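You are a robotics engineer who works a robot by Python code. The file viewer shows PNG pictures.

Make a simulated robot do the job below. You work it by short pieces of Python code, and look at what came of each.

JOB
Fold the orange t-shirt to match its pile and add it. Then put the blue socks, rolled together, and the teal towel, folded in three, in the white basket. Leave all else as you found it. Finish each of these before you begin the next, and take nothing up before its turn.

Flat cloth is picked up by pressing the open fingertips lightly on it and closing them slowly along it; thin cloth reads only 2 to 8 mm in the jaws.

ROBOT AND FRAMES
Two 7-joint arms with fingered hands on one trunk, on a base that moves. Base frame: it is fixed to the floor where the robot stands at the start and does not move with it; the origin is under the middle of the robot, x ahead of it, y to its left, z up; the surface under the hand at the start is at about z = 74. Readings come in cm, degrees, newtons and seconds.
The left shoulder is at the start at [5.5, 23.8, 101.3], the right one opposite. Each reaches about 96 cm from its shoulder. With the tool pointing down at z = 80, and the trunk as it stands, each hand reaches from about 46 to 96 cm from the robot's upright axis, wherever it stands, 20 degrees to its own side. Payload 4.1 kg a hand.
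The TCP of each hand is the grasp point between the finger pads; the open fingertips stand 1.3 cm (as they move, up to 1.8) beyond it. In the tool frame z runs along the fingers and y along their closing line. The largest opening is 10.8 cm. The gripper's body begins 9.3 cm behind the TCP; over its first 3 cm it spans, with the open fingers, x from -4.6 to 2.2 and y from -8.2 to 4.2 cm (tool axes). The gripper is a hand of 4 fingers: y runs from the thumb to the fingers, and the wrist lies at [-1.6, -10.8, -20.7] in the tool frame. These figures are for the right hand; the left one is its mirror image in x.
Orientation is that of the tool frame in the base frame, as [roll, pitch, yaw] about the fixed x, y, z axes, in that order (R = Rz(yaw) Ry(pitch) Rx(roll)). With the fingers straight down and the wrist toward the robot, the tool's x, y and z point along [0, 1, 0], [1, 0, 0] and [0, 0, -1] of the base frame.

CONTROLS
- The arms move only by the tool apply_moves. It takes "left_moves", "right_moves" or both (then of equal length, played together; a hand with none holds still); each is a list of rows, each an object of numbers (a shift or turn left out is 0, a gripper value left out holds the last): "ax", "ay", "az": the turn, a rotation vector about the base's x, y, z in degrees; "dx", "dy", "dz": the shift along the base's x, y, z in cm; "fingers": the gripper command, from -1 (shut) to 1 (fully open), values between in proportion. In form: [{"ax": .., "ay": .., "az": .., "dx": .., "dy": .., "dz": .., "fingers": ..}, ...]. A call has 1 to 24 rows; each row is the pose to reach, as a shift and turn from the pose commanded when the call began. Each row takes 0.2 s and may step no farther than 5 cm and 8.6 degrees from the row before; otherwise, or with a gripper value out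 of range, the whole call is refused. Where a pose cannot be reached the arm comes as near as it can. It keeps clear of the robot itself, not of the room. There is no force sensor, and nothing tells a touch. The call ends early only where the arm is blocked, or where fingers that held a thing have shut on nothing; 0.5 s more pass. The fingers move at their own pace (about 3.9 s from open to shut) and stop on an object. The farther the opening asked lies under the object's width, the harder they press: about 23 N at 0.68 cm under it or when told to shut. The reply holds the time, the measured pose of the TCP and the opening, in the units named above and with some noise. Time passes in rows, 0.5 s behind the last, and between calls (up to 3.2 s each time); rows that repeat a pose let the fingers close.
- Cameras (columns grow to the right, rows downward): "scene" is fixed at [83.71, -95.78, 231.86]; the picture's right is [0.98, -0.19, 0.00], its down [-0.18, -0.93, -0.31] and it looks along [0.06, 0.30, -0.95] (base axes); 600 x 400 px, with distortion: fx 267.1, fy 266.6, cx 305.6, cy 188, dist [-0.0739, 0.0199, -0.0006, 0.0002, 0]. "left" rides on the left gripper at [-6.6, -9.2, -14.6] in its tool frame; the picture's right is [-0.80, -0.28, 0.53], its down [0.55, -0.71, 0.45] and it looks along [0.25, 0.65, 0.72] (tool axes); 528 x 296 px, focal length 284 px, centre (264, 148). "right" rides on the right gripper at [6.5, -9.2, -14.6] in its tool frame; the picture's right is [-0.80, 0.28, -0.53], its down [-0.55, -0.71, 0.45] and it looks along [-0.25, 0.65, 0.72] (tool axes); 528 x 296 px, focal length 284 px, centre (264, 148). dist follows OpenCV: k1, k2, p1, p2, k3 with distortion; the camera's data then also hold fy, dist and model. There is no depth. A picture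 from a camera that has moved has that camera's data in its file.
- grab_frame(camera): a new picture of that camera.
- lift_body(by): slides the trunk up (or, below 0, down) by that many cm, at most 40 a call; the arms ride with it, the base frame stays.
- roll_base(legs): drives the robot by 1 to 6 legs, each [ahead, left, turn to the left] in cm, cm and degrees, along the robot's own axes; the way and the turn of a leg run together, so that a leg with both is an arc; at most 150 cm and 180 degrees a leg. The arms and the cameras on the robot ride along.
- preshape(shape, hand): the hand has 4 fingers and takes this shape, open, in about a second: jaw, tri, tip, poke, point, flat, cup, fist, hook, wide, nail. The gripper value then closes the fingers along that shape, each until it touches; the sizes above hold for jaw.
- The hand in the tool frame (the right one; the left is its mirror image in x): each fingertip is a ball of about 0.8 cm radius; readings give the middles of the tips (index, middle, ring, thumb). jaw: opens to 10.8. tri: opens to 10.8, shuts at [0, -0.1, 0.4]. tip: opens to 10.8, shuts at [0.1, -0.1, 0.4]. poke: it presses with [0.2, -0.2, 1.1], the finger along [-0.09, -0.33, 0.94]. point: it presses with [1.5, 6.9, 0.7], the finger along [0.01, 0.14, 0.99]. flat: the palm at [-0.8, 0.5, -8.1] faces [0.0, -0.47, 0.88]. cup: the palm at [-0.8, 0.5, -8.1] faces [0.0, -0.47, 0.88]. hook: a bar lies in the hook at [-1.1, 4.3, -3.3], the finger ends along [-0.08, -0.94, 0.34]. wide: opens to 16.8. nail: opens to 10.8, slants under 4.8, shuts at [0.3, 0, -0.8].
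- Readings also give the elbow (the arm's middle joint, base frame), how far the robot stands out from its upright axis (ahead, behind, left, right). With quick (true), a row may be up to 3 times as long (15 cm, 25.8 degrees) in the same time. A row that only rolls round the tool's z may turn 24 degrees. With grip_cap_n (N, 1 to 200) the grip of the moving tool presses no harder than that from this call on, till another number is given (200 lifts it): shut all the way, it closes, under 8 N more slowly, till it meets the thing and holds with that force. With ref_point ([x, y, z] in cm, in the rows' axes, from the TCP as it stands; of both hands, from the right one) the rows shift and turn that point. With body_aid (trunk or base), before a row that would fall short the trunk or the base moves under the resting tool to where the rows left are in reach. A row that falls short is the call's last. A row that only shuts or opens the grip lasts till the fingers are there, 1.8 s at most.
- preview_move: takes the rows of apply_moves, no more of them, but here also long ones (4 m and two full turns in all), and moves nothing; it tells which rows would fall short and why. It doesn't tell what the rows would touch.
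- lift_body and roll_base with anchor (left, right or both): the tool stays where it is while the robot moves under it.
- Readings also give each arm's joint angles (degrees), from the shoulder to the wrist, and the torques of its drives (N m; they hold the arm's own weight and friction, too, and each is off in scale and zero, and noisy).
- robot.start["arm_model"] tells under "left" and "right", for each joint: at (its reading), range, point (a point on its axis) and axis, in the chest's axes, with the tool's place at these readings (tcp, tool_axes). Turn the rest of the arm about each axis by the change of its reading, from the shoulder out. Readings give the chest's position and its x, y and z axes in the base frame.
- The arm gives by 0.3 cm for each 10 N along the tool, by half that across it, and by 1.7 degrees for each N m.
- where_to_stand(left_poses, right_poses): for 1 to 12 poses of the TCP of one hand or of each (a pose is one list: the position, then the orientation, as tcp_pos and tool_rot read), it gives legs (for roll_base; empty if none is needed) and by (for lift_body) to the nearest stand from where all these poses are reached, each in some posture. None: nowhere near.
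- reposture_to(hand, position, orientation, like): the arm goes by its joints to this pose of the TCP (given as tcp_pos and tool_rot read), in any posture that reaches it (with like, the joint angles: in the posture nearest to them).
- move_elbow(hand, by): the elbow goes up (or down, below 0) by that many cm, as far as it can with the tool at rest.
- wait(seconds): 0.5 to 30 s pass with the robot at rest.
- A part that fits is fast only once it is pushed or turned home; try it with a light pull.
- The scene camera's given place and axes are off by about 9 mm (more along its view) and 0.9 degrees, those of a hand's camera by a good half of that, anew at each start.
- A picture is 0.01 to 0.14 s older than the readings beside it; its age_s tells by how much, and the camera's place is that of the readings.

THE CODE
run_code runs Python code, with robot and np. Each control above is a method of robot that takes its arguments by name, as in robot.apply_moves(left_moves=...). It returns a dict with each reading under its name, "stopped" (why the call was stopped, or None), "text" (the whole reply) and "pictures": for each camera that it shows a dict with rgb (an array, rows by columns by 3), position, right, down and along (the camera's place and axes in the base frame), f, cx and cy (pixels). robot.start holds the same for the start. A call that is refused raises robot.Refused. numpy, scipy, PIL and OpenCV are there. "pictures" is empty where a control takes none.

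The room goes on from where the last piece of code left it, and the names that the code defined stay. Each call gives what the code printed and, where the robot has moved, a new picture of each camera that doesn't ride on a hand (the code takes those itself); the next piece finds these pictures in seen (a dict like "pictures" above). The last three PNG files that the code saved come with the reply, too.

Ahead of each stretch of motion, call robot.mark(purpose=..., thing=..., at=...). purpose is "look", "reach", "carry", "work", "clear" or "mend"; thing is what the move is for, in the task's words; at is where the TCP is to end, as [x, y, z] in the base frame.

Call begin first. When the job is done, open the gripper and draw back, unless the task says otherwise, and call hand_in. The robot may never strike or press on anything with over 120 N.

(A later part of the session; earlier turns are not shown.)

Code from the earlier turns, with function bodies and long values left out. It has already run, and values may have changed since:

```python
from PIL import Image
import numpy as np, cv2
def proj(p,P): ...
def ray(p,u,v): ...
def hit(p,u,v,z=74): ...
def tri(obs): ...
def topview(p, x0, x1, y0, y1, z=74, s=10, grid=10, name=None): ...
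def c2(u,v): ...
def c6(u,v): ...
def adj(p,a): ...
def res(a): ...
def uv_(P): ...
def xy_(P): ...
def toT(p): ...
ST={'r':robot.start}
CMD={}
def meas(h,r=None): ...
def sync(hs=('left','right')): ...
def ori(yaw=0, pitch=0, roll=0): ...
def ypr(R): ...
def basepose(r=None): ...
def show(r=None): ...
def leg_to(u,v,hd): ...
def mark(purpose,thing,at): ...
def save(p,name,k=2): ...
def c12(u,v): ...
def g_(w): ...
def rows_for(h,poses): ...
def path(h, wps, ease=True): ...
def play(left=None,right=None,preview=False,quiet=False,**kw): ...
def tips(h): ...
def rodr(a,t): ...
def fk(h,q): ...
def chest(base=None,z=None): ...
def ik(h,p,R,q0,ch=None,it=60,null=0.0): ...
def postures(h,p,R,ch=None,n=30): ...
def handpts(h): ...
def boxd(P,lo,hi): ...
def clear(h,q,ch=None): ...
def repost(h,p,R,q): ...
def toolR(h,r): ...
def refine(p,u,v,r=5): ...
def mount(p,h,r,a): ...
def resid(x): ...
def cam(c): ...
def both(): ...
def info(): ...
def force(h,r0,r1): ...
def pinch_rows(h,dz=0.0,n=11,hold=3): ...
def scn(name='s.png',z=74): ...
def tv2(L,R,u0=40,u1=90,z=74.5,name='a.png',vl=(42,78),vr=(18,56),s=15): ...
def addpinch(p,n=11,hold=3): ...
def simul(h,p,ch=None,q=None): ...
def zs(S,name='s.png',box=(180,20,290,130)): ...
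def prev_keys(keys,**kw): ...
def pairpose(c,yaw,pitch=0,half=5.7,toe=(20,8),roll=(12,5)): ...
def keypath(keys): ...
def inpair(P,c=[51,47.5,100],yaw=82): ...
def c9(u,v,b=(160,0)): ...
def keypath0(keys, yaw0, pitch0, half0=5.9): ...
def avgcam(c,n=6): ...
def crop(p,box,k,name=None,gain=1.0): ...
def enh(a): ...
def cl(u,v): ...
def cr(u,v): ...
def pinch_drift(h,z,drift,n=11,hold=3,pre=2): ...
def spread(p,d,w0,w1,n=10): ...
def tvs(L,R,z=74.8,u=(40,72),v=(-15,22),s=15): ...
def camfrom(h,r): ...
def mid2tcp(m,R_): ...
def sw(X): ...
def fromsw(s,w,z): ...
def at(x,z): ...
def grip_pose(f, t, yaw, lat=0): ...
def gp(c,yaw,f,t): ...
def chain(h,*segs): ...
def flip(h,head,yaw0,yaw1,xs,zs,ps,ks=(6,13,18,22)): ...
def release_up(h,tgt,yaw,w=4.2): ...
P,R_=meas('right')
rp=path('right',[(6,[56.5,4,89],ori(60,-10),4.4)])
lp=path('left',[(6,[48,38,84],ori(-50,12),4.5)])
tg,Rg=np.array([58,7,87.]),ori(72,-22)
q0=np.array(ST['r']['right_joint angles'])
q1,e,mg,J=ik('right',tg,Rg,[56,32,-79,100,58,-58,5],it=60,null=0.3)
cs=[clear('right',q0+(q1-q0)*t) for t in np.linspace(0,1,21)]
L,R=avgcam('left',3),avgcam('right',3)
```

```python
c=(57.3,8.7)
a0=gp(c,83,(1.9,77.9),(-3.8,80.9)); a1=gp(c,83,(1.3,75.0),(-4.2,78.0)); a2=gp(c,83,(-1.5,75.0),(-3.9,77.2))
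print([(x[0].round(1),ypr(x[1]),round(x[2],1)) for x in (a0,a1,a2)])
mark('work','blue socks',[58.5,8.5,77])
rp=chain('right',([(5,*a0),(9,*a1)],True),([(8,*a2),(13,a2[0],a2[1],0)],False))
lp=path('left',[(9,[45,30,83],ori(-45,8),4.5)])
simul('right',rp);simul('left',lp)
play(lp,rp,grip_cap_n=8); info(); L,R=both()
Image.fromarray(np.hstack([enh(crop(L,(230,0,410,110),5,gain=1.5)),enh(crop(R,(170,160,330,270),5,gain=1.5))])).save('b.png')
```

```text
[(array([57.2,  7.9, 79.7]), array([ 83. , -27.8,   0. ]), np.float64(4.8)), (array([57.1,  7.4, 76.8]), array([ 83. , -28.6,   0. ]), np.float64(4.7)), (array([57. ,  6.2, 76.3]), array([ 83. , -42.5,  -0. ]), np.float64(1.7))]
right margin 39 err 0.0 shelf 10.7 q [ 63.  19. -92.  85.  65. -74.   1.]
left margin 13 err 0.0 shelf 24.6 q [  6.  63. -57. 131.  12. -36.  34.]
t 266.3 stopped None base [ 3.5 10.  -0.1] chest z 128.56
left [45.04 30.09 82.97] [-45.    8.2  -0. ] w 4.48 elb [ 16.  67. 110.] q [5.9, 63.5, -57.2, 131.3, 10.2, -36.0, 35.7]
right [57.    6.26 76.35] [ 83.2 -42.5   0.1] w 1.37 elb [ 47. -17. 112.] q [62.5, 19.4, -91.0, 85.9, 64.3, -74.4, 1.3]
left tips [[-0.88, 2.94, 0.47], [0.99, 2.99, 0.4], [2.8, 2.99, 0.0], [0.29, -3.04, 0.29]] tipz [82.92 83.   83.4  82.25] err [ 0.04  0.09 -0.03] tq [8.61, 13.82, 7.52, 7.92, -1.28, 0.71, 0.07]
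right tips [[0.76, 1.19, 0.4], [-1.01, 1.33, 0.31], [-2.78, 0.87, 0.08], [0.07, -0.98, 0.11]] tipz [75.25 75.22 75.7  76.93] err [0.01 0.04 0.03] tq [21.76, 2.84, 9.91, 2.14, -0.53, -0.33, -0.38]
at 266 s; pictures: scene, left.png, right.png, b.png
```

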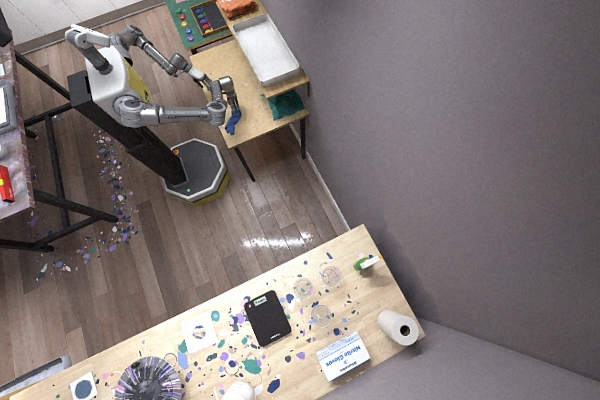

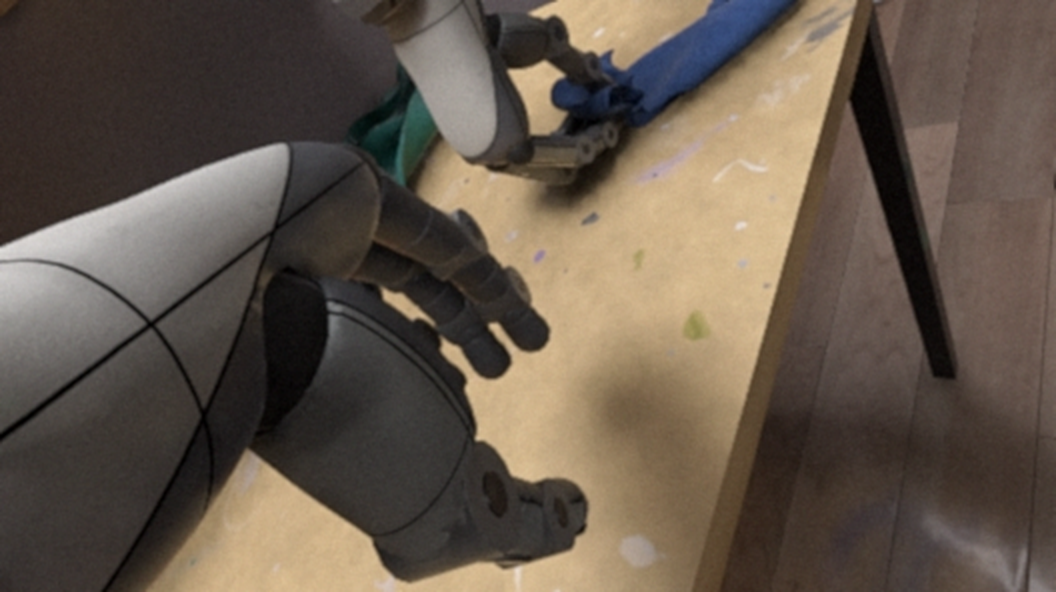

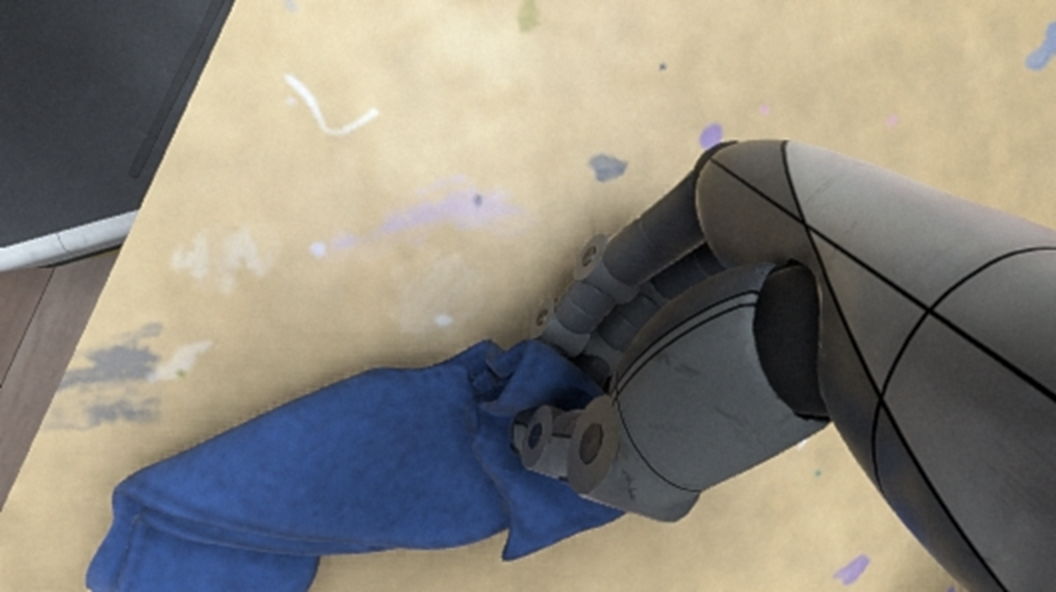

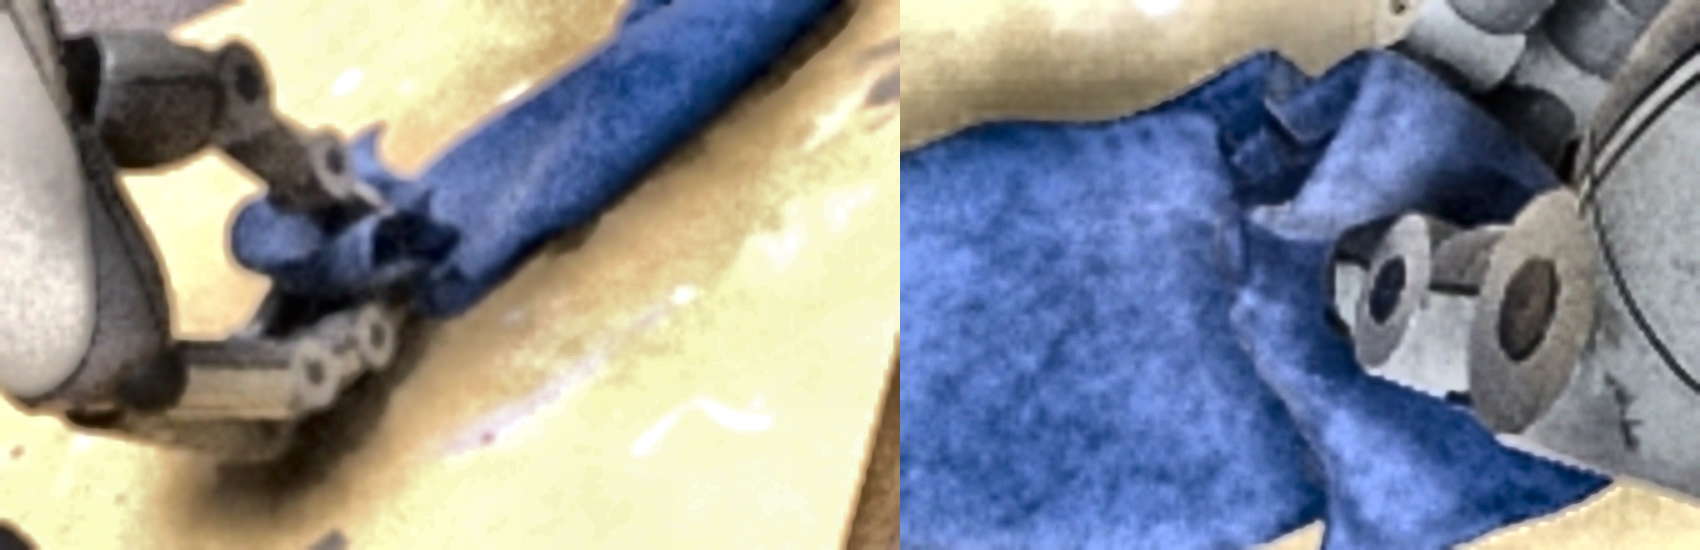

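```python
rp=path('right',[(5,[56.5,4,81.5],ori(85,-36),None),(13,[56,-3,95],ori(92,-28),None)])
simul('right',rp)
play(None,rp); info(); L,R=both(); S=cam('scene'); zs(S,box=(200,70,270,150))
```

```text
right margin 24 err 0.0 shelf 11.4 q [ 69.  49. -78. 120.  77. -73.  -8.]
t 269.4 stopped None base [ 3.5 10.  -0.1] chest z 128.51
left [45.04 30.07 82.97] [-45.    8.2  -0. ] w 4.48 elb [ 16.  67. 110.] q [5.9, 63.6, -57.2, 131.4, 10.3, -35.9, 35.7]
right [56.06 -2.95 94.97] [ 92.  -27.8   0.1] w 0.3 elb [ 45. -34. 124.] q [68.6, 49.8, -77.8, 120.3, 77.3, -72.9, -7.7]
left tips [[-0.88, 2.94, 0.47], [0.99, 2.99, 0.4], [2.8, 2.99, 0.0], [0.29, -3.04, 0.29]] tipz [82.92 83.   83.4  82.25] err [ 0.04  0.07 -0.03] tq [8.87, 13.22, 7.71, 8.39, -1.36, 0.63, 0.09]
right tips [[0.9, 0.98, 0.47], [-0.97, 1.03, 0.45], [-2.82, 0.34, -0.03], [0.09, -1.06, 0.29]] tipz [94.1  94.09 94.83 95.21] err [ 0.06  0.05 -0.03] tq [21.52, 6.79, 11.52, 1.55, -0.51, -0.05, -0.3]
at 271 s; pictures: scene, left.png, right.png, s.png
```

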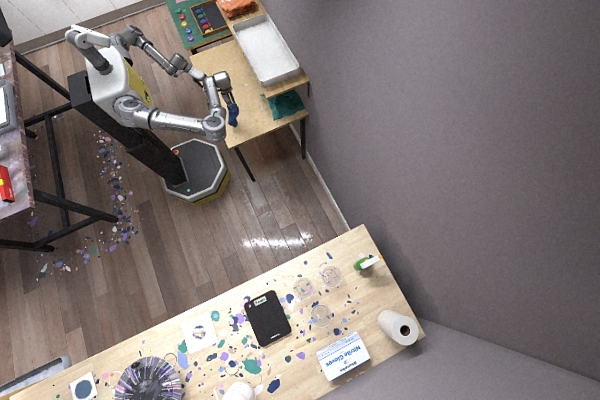

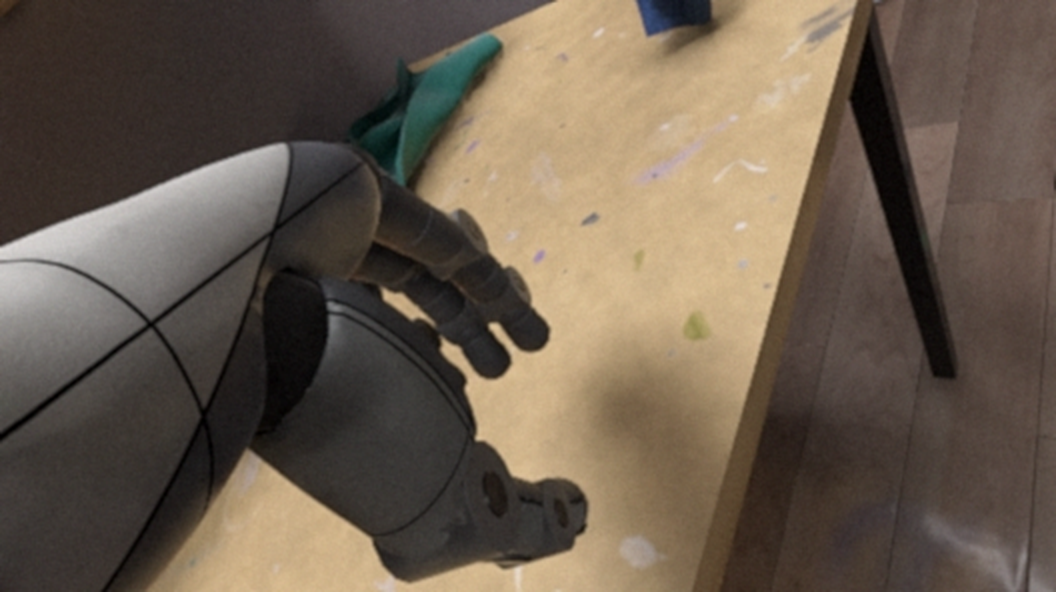

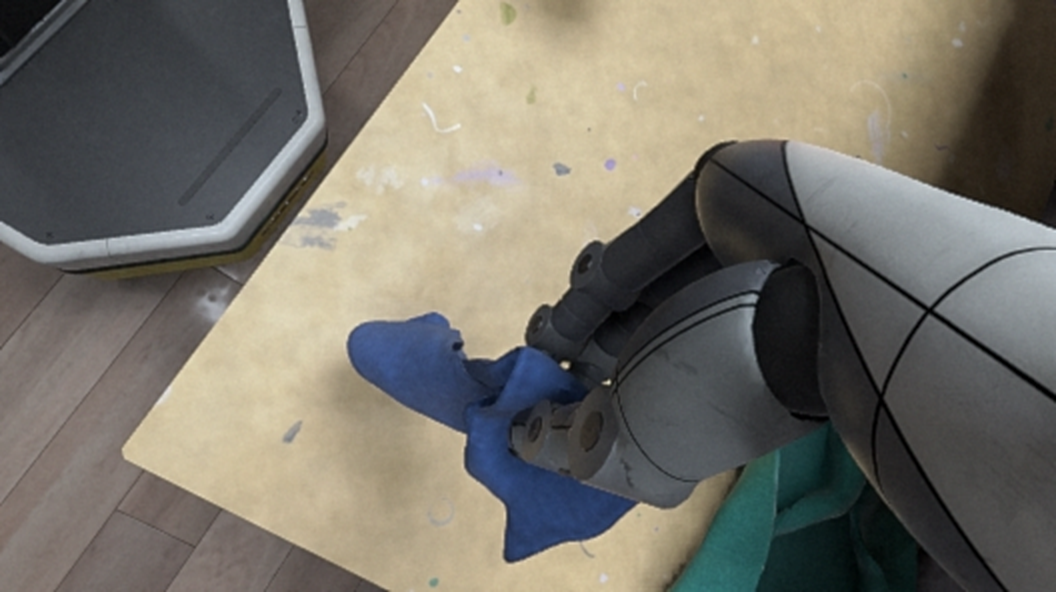

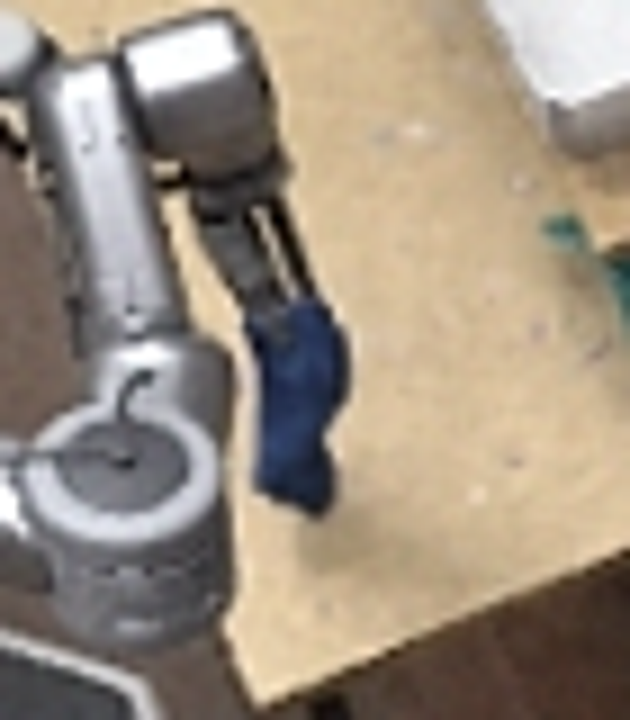

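```python
show()
L,R=both()
```

```text
t 269.4 stopped None base [ 3.5 10.  -0.1] chest z 128.51
left [45.04 30.07 82.97] [-45.    8.2  -0. ] w 4.48 elb [ 16.  67. 110.] q [5.9, 63.6, -57.2, 131.4, 10.3, -35.9, 35.7]
right [56.06 -2.95 94.97] [ 92.  -27.8   0.1] w 0.3 elb [ 45. -34. 124.] q [68.6, 49.8, -77.8, 120.3, 77.3, -72.9, -7.7]
at 271 s; pictures: left.png, right.png
```

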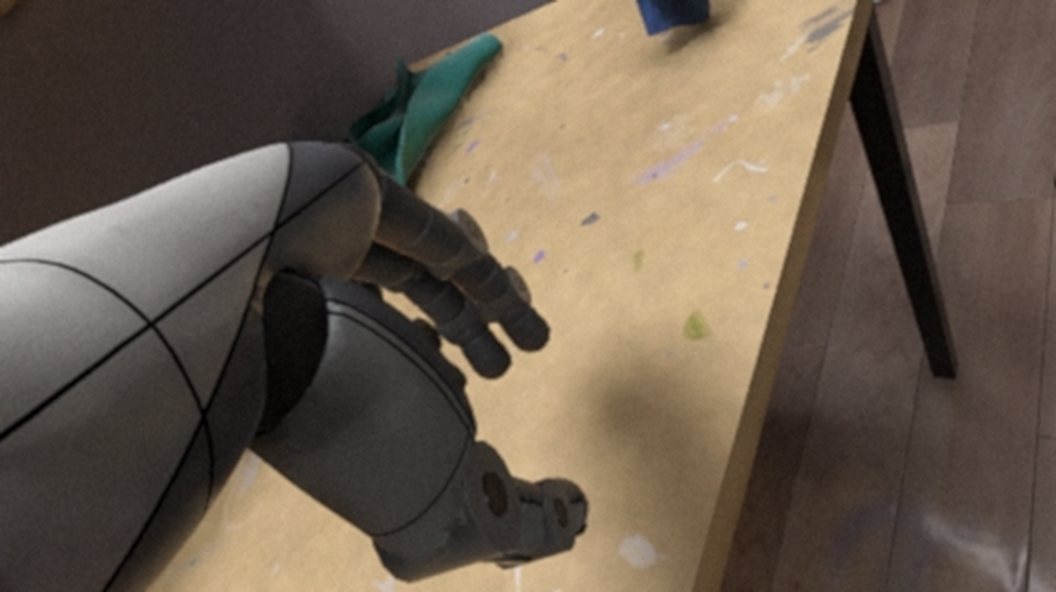

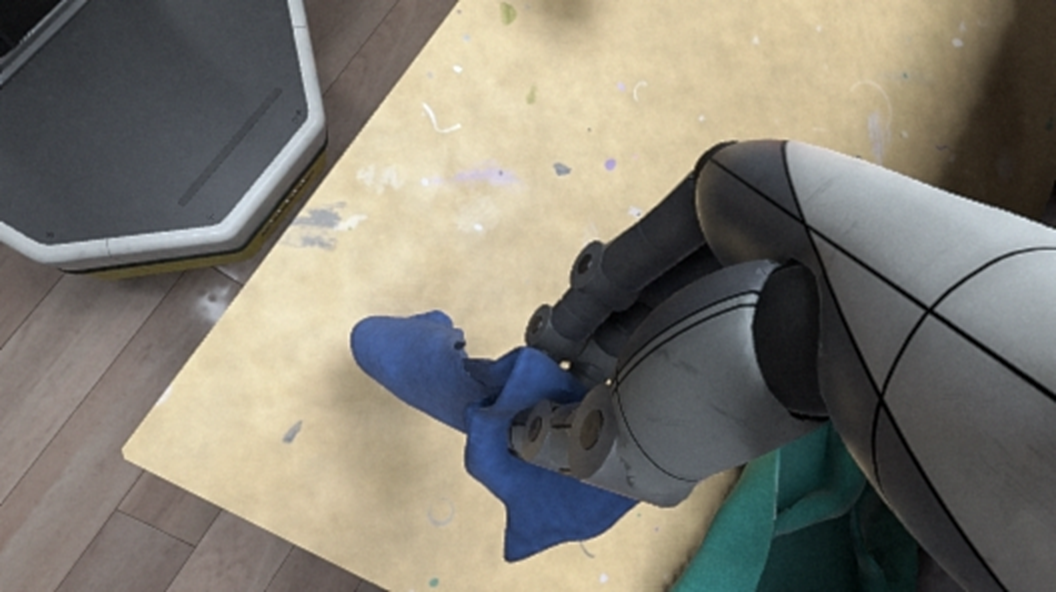

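```python
S=cam('scene'); zs(S)
```

```text
at 271 s; pictures: s.png
```

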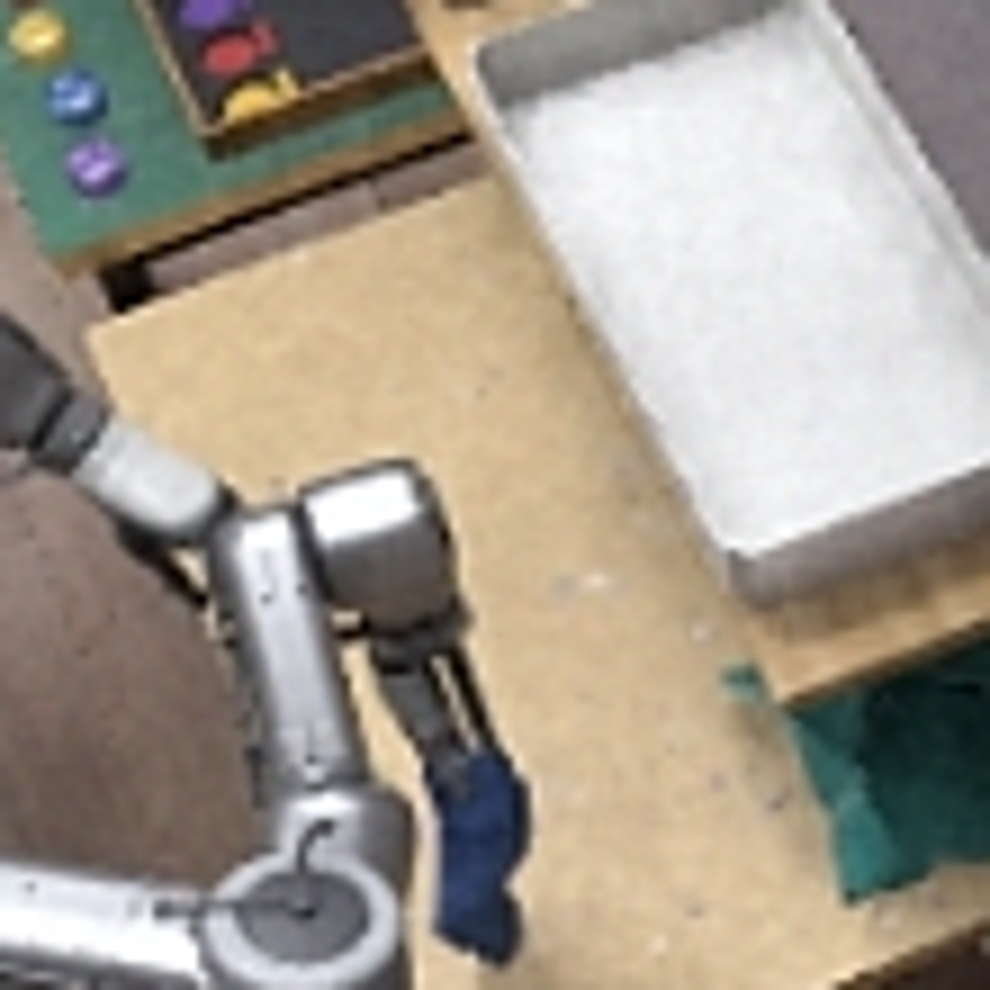

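```python
p=path('right',[(5,(56.3,-0.5,92.3),ori(95,-28),None),(11,(57.5,6,86),ori(99,-29),None),(18,(59,13.5,79.6),ori(103,-30),None)])
q=simul('right',p)
sv=list(CMD['right']); CMD['right']=list(p[-1])
f=flip('right',-95,103,85,(0.3,1.2,2.4,3.2),(79.3,78.8,77.6,77.0),(-10,22,39,45)); simul('right',f,q=q); CMD['right']=sv
print(np.array([x[0] for x in p]).round(1))
```

```text
right margin 24 err 0.0 shelf 9.7 q [ 66.  17. -87.  85.  70. -67. -20.]
right margin 40 err 0.0 shelf 8.7 q [ 27.  26. -40.  74. 124. -51. -96.]
[[56.  -2.9 94.9]
 [56.  -2.7 94.6]
 [56.1 -2.2 94. ]
 [56.2 -1.5 93.4]
 [56.3 -0.8 92.6]
 [56.4 -0.  91.8]
 [56.6  1.  90.7]
 [56.8  2.3 89.5]
 [57.   3.7 88.2]
 [57.3  5.  86.9]
 [57.6  6.3 85.8]
 [57.8  7.5 84.7]
 [58.   8.7 83.6]
 [58.3  9.9 82.6]
 [58.5 11.1 81.5]
 [58.8 12.3 80.6]
 [58.9 13.2 79.8]
 [59.  13.5 79.6]]
at 271 s; pictures: none, as the robot has not moved
```

```python
mark('work','blue socks',(59,13.5,79.6))
play(right=p)
L,R=both(); tvs(L,R,z=75,u=(42,72),v=(-12,22))
```

```text
t 275.4 stopped None base [ 3.5 10.  -0.1] chest z 128.63
left [45.03 30.08 82.97] [-45.    8.2  -0. ] w 4.48 elb [ 16.  67. 110.] q [5.9, 63.5, -57.2, 131.3, 10.1, -36.0, 35.6]
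right [58.96 13.49 79.6 ] [102.8 -30.   -0.3] w 0.23 elb [ 48. -16. 114.] q [65.3, 17.6, -87.3, 86.3, 68.7, -66.7, -18.9]
at 275 s; pictures: scene, left.png, right.png, a.png
```

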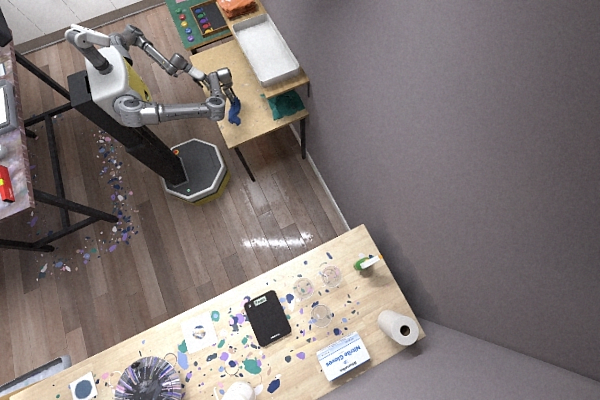

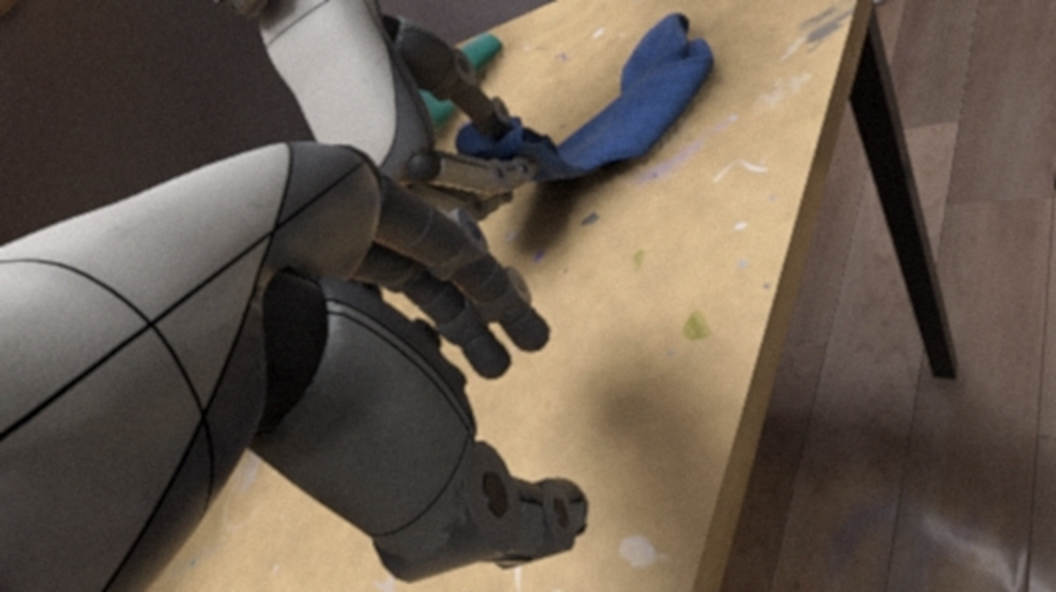

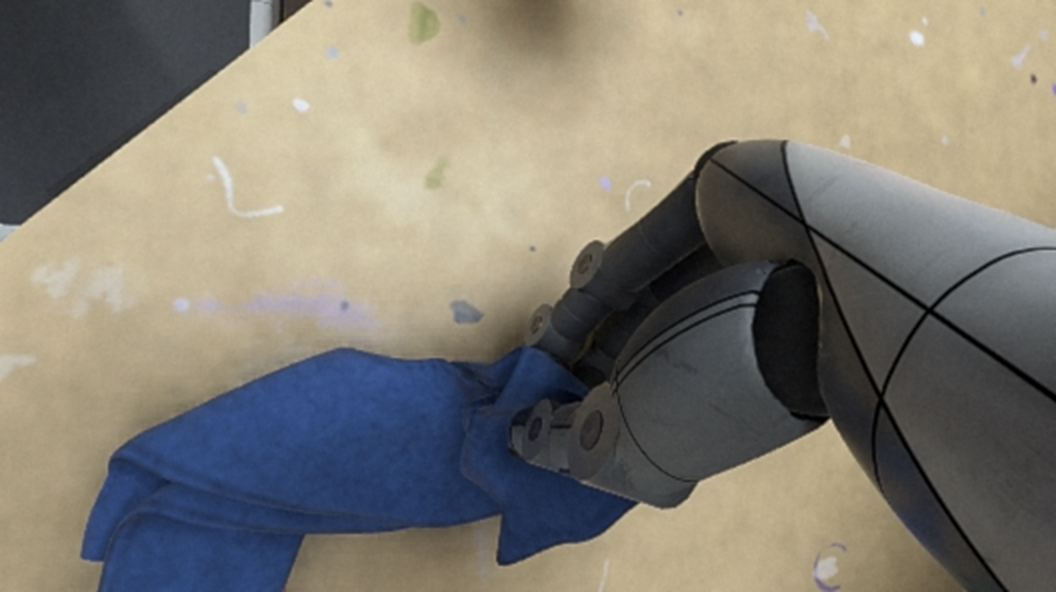

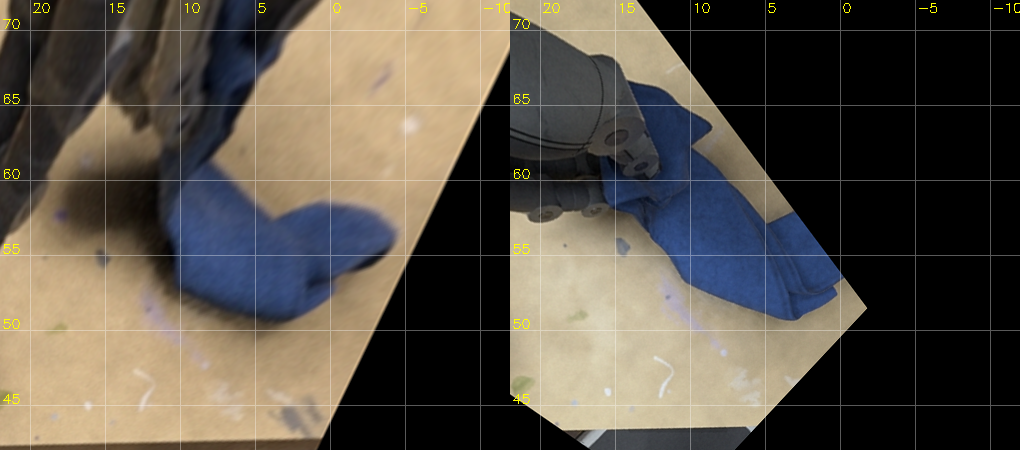

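```python
L=avgcam('left',6); R=avgcam('right',4); S=avgcam('scene',6)
crop(L,(215,0,375,115),7,'l.png',gain=1.5); crop(R,(20,150,340,296),4,'r.png',gain=1.4); zs(S,box=(205,75,265,135))
```

```text
at 275 s; pictures: l.png, r.png, s.png
```

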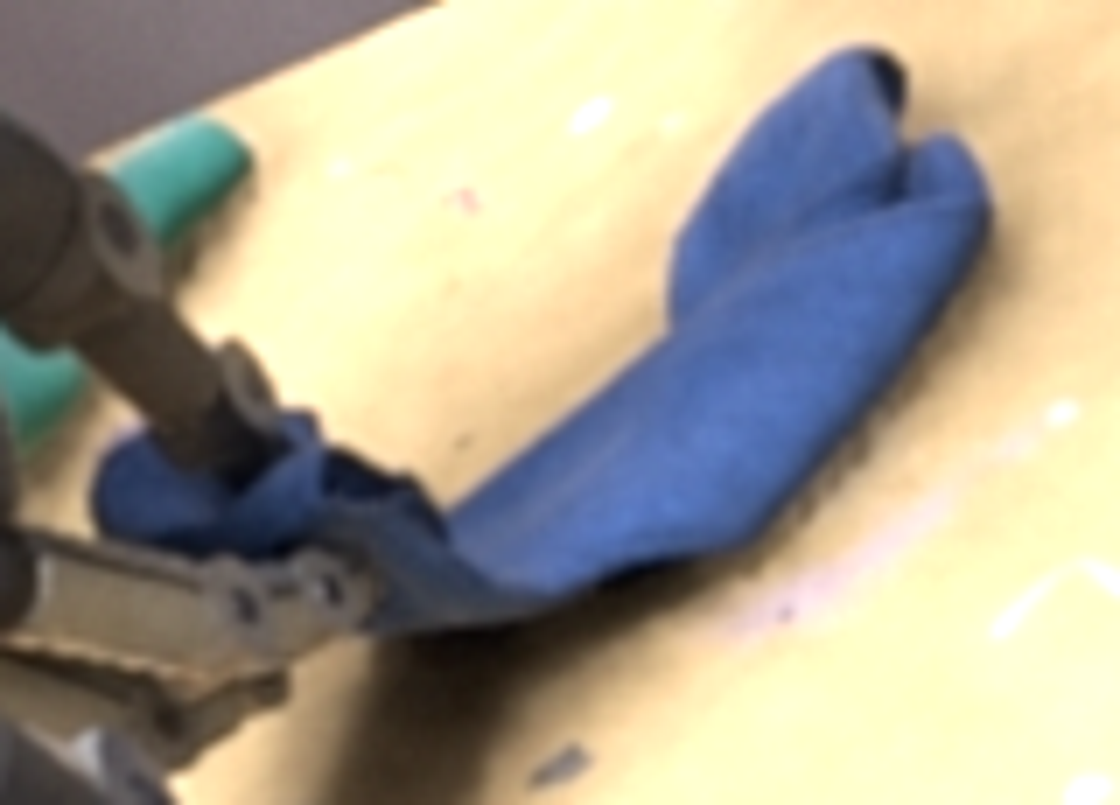

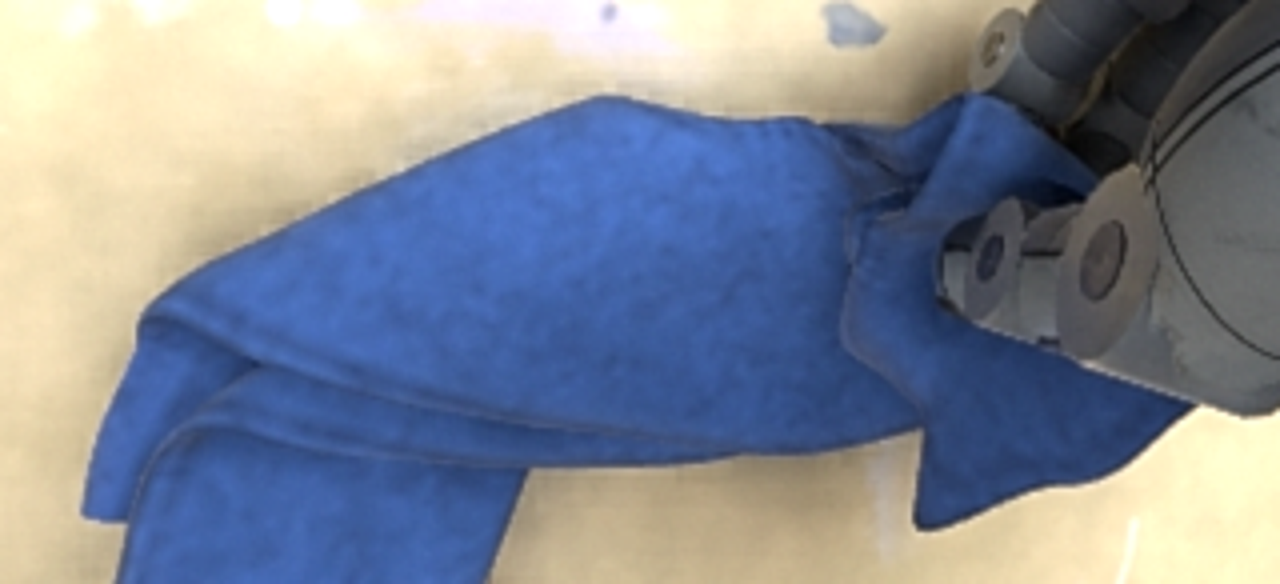

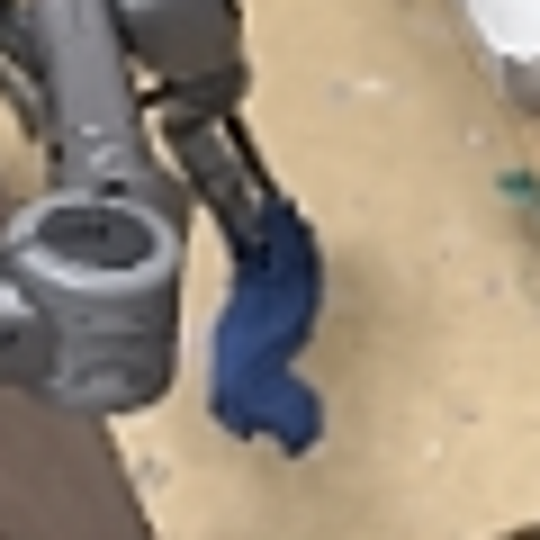

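```python
up=path('right',[(5,(58,10,84),ori(101,-29,-6),None),(13,(55.5,1.5,95.5),ori(95,-28,-20),None)])
q=simul('right',up)
sv=list(CMD['right']); CMD['right']=list(up[-1])
for yw in (110,120,128):
    p=path('right',[(5,(56,4.5,92.8),ori(100,-28,-17),None),(11,(57.5,11,86),ori((100+yw)/2,-29,-9),None),(18,(59,18.5,79.6),ori(yw,-30),None)])
    q2=simul('right',p,q=q)
    s2=list(CMD['right']); CMD['right']=list(p[-1])
    f=flip('right',-95,yw,yw-20,(0.3,1.2,2.4,3.2),(79.3,78.8,77.6,77.0),(-10,22,39,45)); simul('right',f,q=q2); CMD['right']=s2
CMD['right']=sv
print(handpts('left').shape)
def handw(h,pose=None):
    P,R_,g=pose or CMD[h]; return R_.apply(handpts(h))+P
from scipy.spatial.distance import cdist
print(min(cdist(handw('left'),handw('right',x)).min() for x in p))
```

```text
right margin 14 err 0.0 shelf 9.8 q [ 68.  47. -84. 130.  52. -72.  -4.]
right margin 14 err 0.0 shelf 9.9 q [ 68.  10. -88.  78.  72. -66. -27.]
right margin 33 err 0.0 shelf 7.8 q [ 31.  20. -41.  67. 123. -54. -96.]
right margin 14 err 0.0 shelf 10.1 q [ 69.  10. -90.  78.  75. -66. -36.]
right margin 33 err 0.0 shelf 6.2 q [  38.   16.  -43.   54.  126.  -67. -102.]
right margin 14 err 0.0 shelf 10.4 q [ 70.  10. -91.  79.  76. -66. -44.]
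right margin 33 err 0.0 shelf 5.0 q [  45.   12.  -44.   38.  128.  -79. -109.]
(12, 3)
2.8022196283265735
at 275 s; pictures: none, as the robot has not moved
```

```python
up=path('right',[(5,(58.5,9,84),ori(101,-29,-6),None),(14,(57,-1.5,96),ori(95,-28,-20),None)])
q=simul('right',up)
mark('mend','blue socks',(57,-1.5,96))
play(right=up)
L=avgcam('left',4); R=avgcam('right',3); S=avgcam('scene',6)
crop(L,(255,0,405,75),7,'l.png',gain=1.5); crop(R,(100,110,380,296),4,'r.png',gain=1.4); zs(S,box=(205,75,265,135))
```

```text
right margin 15 err 0.0 shelf 9.8 q [ 67.  51. -83. 129.  55. -70.  -8.]
t 278.8 stopped None base [ 3.5 10.  -0.1] chest z 128.52
left [45.05 30.09 82.96] [-45.    8.2  -0. ] w 4.48 elb [ 16.  67. 110.] q [5.9, 63.6, -57.2, 131.3, 10.3, -35.9, 35.7]
right [57.01 -1.48 95.99] [ 95.3 -27.9 -19.5] w 0.23 elb [ 44. -35. 124.] q [67.7, 51.4, -82.7, 129.9, 54.9, -69.7, -8.3]
at 281 s; pictures: scene, l.png, r.png, s.png
```

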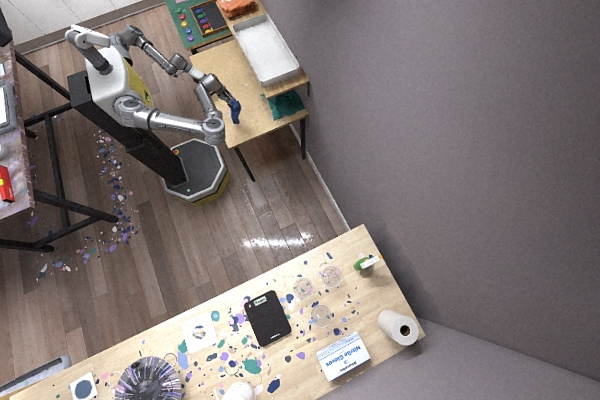

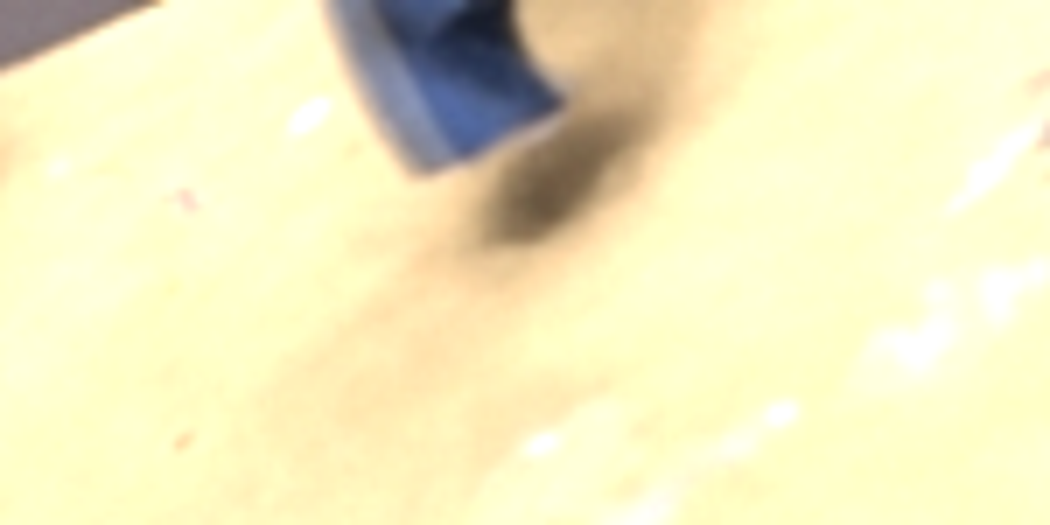

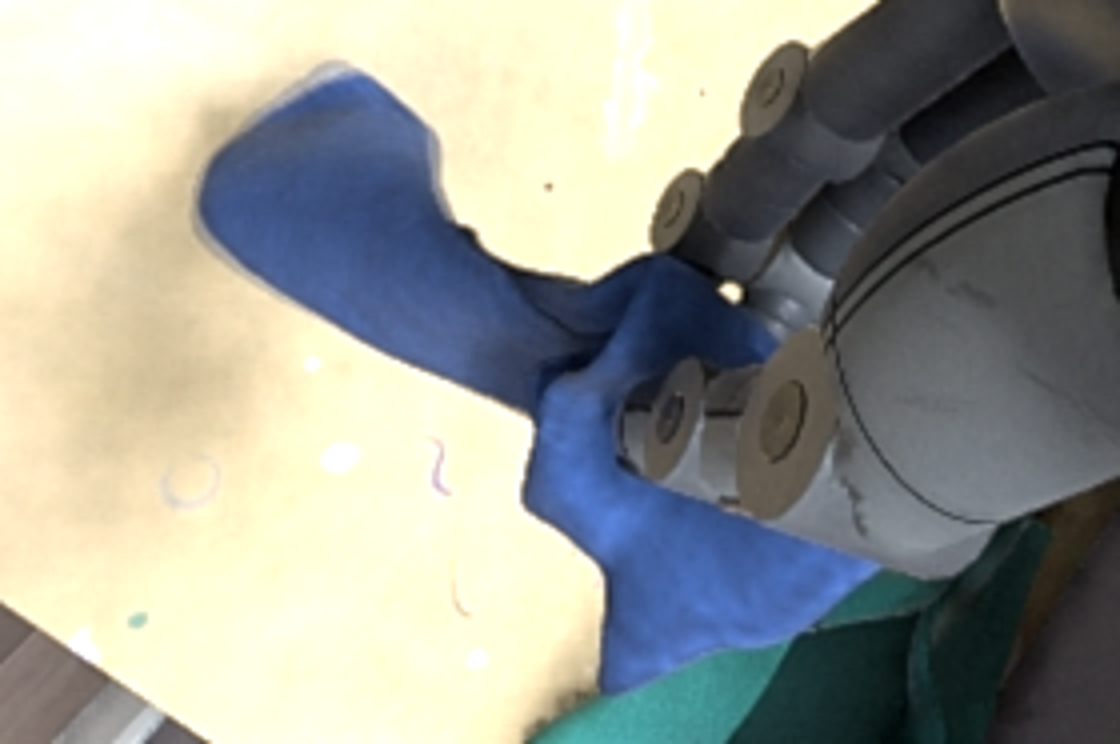

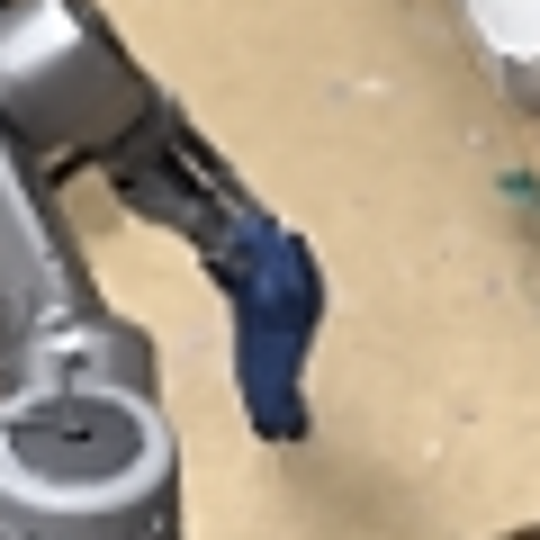

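```python
L=avgcam('left',4); R=avgcam('right',3)
a=crop(L,(280,0,360,50),12,gain=1.5); b=crop(R,(130,105,280,235),7,gain=1.5)
# epipolar tracks of left corners drawn in right picture for z=74..82
b=np.ascontiguousarray(b)
for (u,v),col in (((315,25.4),(255,0,0)),((336,14.3),(0,160,0)),((328,5),(255,0,255))):
    for z in range(74,86):
        X=hit(L,u,v,z); x,y=proj(R,X)[0]; pt=(int((x-130+.5)*7),int((y-105+.5)*7)); cv2.circle(b,pt,3,col,-1); cv2.putText(b,str(z),pt,0,0.4,col,1)
    print(hit(L,u,v,76).round(1),hit(L,u,v,79).round(1))
Image.fromarray(a).save('l.png'); Image.fromarray(b).save('r.png')
```

```text
[57.3  0.5 76. ] [53.7  5.4 79. ]
[54.3 -0.6 76. ] [51.1  4.4 79. ]
[56.8 -3.7 76. ] [53.2  1.8 79. ]
at 281 s; pictures: l.png, r.png
```

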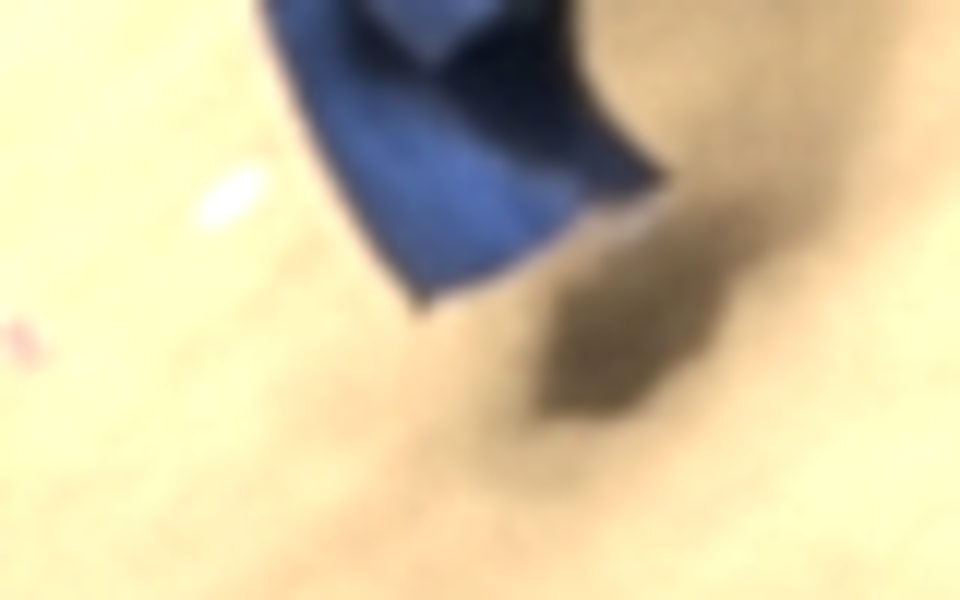

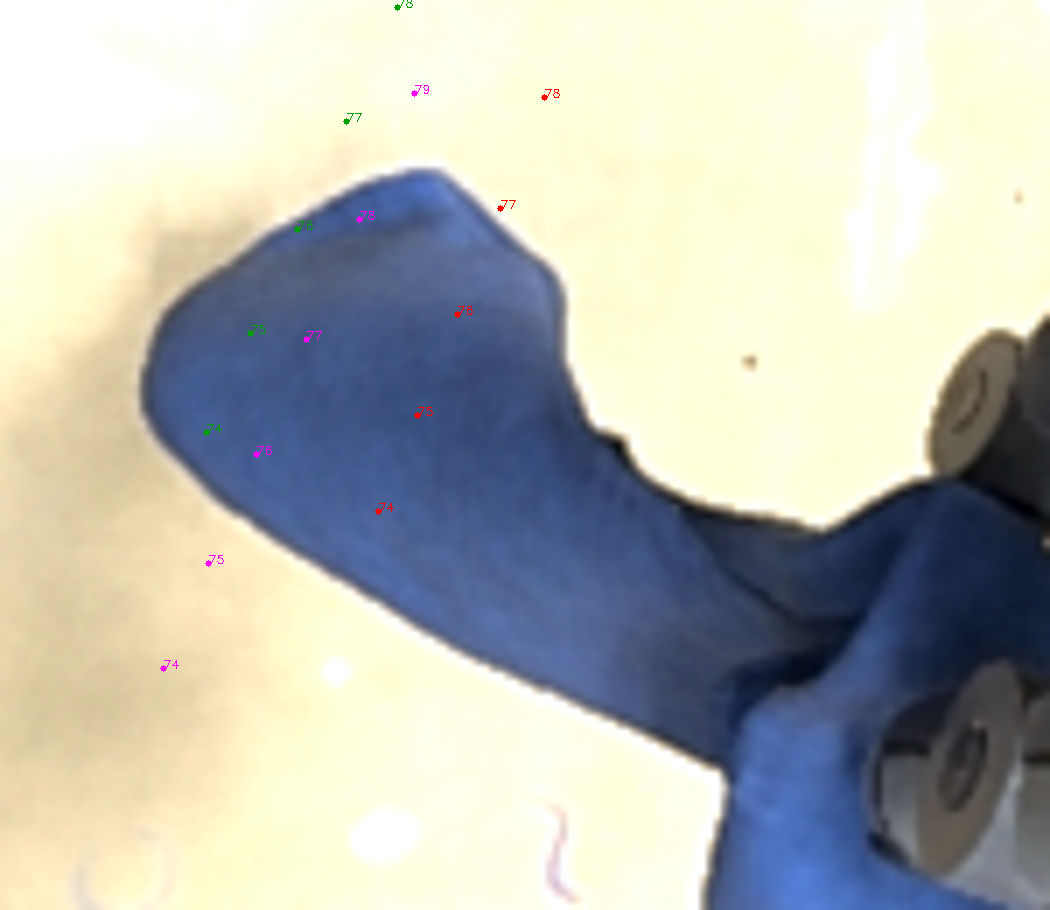

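```python
for ya,yb in ((85,112),(95,115)):
    p=path('right',[(7,(59,-15,96),ori((95+ya)/2,-26,-20),None),(12,(60,-22.5,92),ori(ya,-25,-20),None),(17,(60,-22,84),ori(ya+3,-25,-15),None),(22,(60,-14,81),ori((ya+yb)/2,-27,-7),None),(28,(59.5,0,80),ori(yb-3,-29,0),None),(35,(59,12,79.6),ori(yb,-30),None)])
    q=simul('right',p)
    print(min(cdist(handw('left'),handw('right',x)).min() for x in p))
    s2=list(CMD['right']); CMD['right']=list(p[-1])
    f=flip('right',-95,yb,yb-20,(0.3,1.2,2.4,3.2),(79.3,78.8,77.6,77.0),(-10,22,39,45)); simul('right',f,q=q); CMD['right']=s2
S=avgcam('scene',4); topview(S,30,110,-45,35,74,10,name='s.png'); _=0
```

```text
right margin 14 err 0.0 shelf 9.2 q [ 67.  19. -90.  87.  72. -65. -28.]
5.8104399844237085
right margin 35 err 0.0 shelf 7.5 q [  31.   26.  -42.   66.  129.  -61. -100.]
right margin 14 err 0.0 shelf 9.2 q [ 67.  19. -90.  88.  72. -65. -31.]
5.7220861689453075
right margin 34 err 0.0 shelf 7.0 q [  34.   25.  -43.   62.  130.  -64. -102.]
at 281 s; pictures: s.png
```

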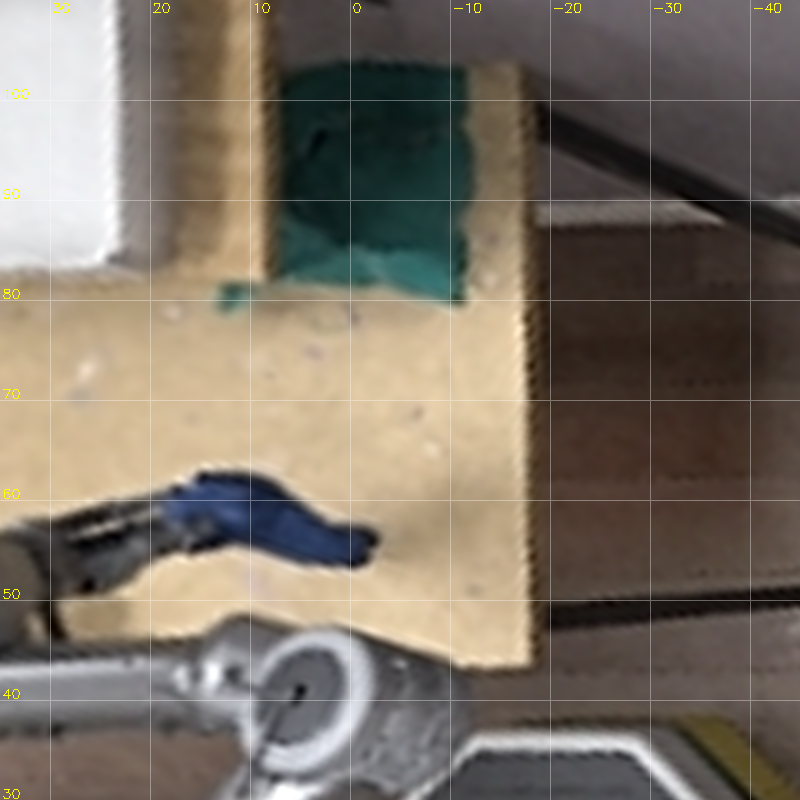

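```python
ya,yb=88,113
p=path('right',[(7,(59,-15,96),ori((95+ya)/2,-26,-20),None),(12,(60,-22,92.5),ori(ya,-25,-20),None),(17,(60,-21,84.5),ori(ya+3,-25,-15),None),(22,(60,-13,81),ori((ya+yb)/2,-27,-7),None),(28,(59.5,0,80),ori(yb-3,-29,0),None),(35,(59,12,79.6),ori(yb,-30),None)])
simul('right',p)
mark('work','blue socks',(59,12,79.6))
play(right=p)
L,R=both(); tvs(L,R,z=75,u=(42,72),v=(-12,22))
```

```text
right margin 14 err 0.0 shelf 9.2 q [ 67.  19. -90.  87.  72. -65. -29.]
t 289.0 stopped None base [ 3.5 10.  -0.1] chest z 128.57
left [45.04 30.09 82.97] [-45.    8.2  -0. ] w 4.48 elb [ 16.  67. 110.] q [5.9, 63.5, -57.2, 131.3, 10.1, -36.1, 35.7]
right [59.   12.05 79.64] [113.1 -30.    0.3] w 0.21 elb [ 48. -17. 115.] q [66.9, 19.5, -89.5, 88.2, 71.9, -65.5, -28.5]
at 289 s; pictures: scene, left.png, right.png, a.png
```

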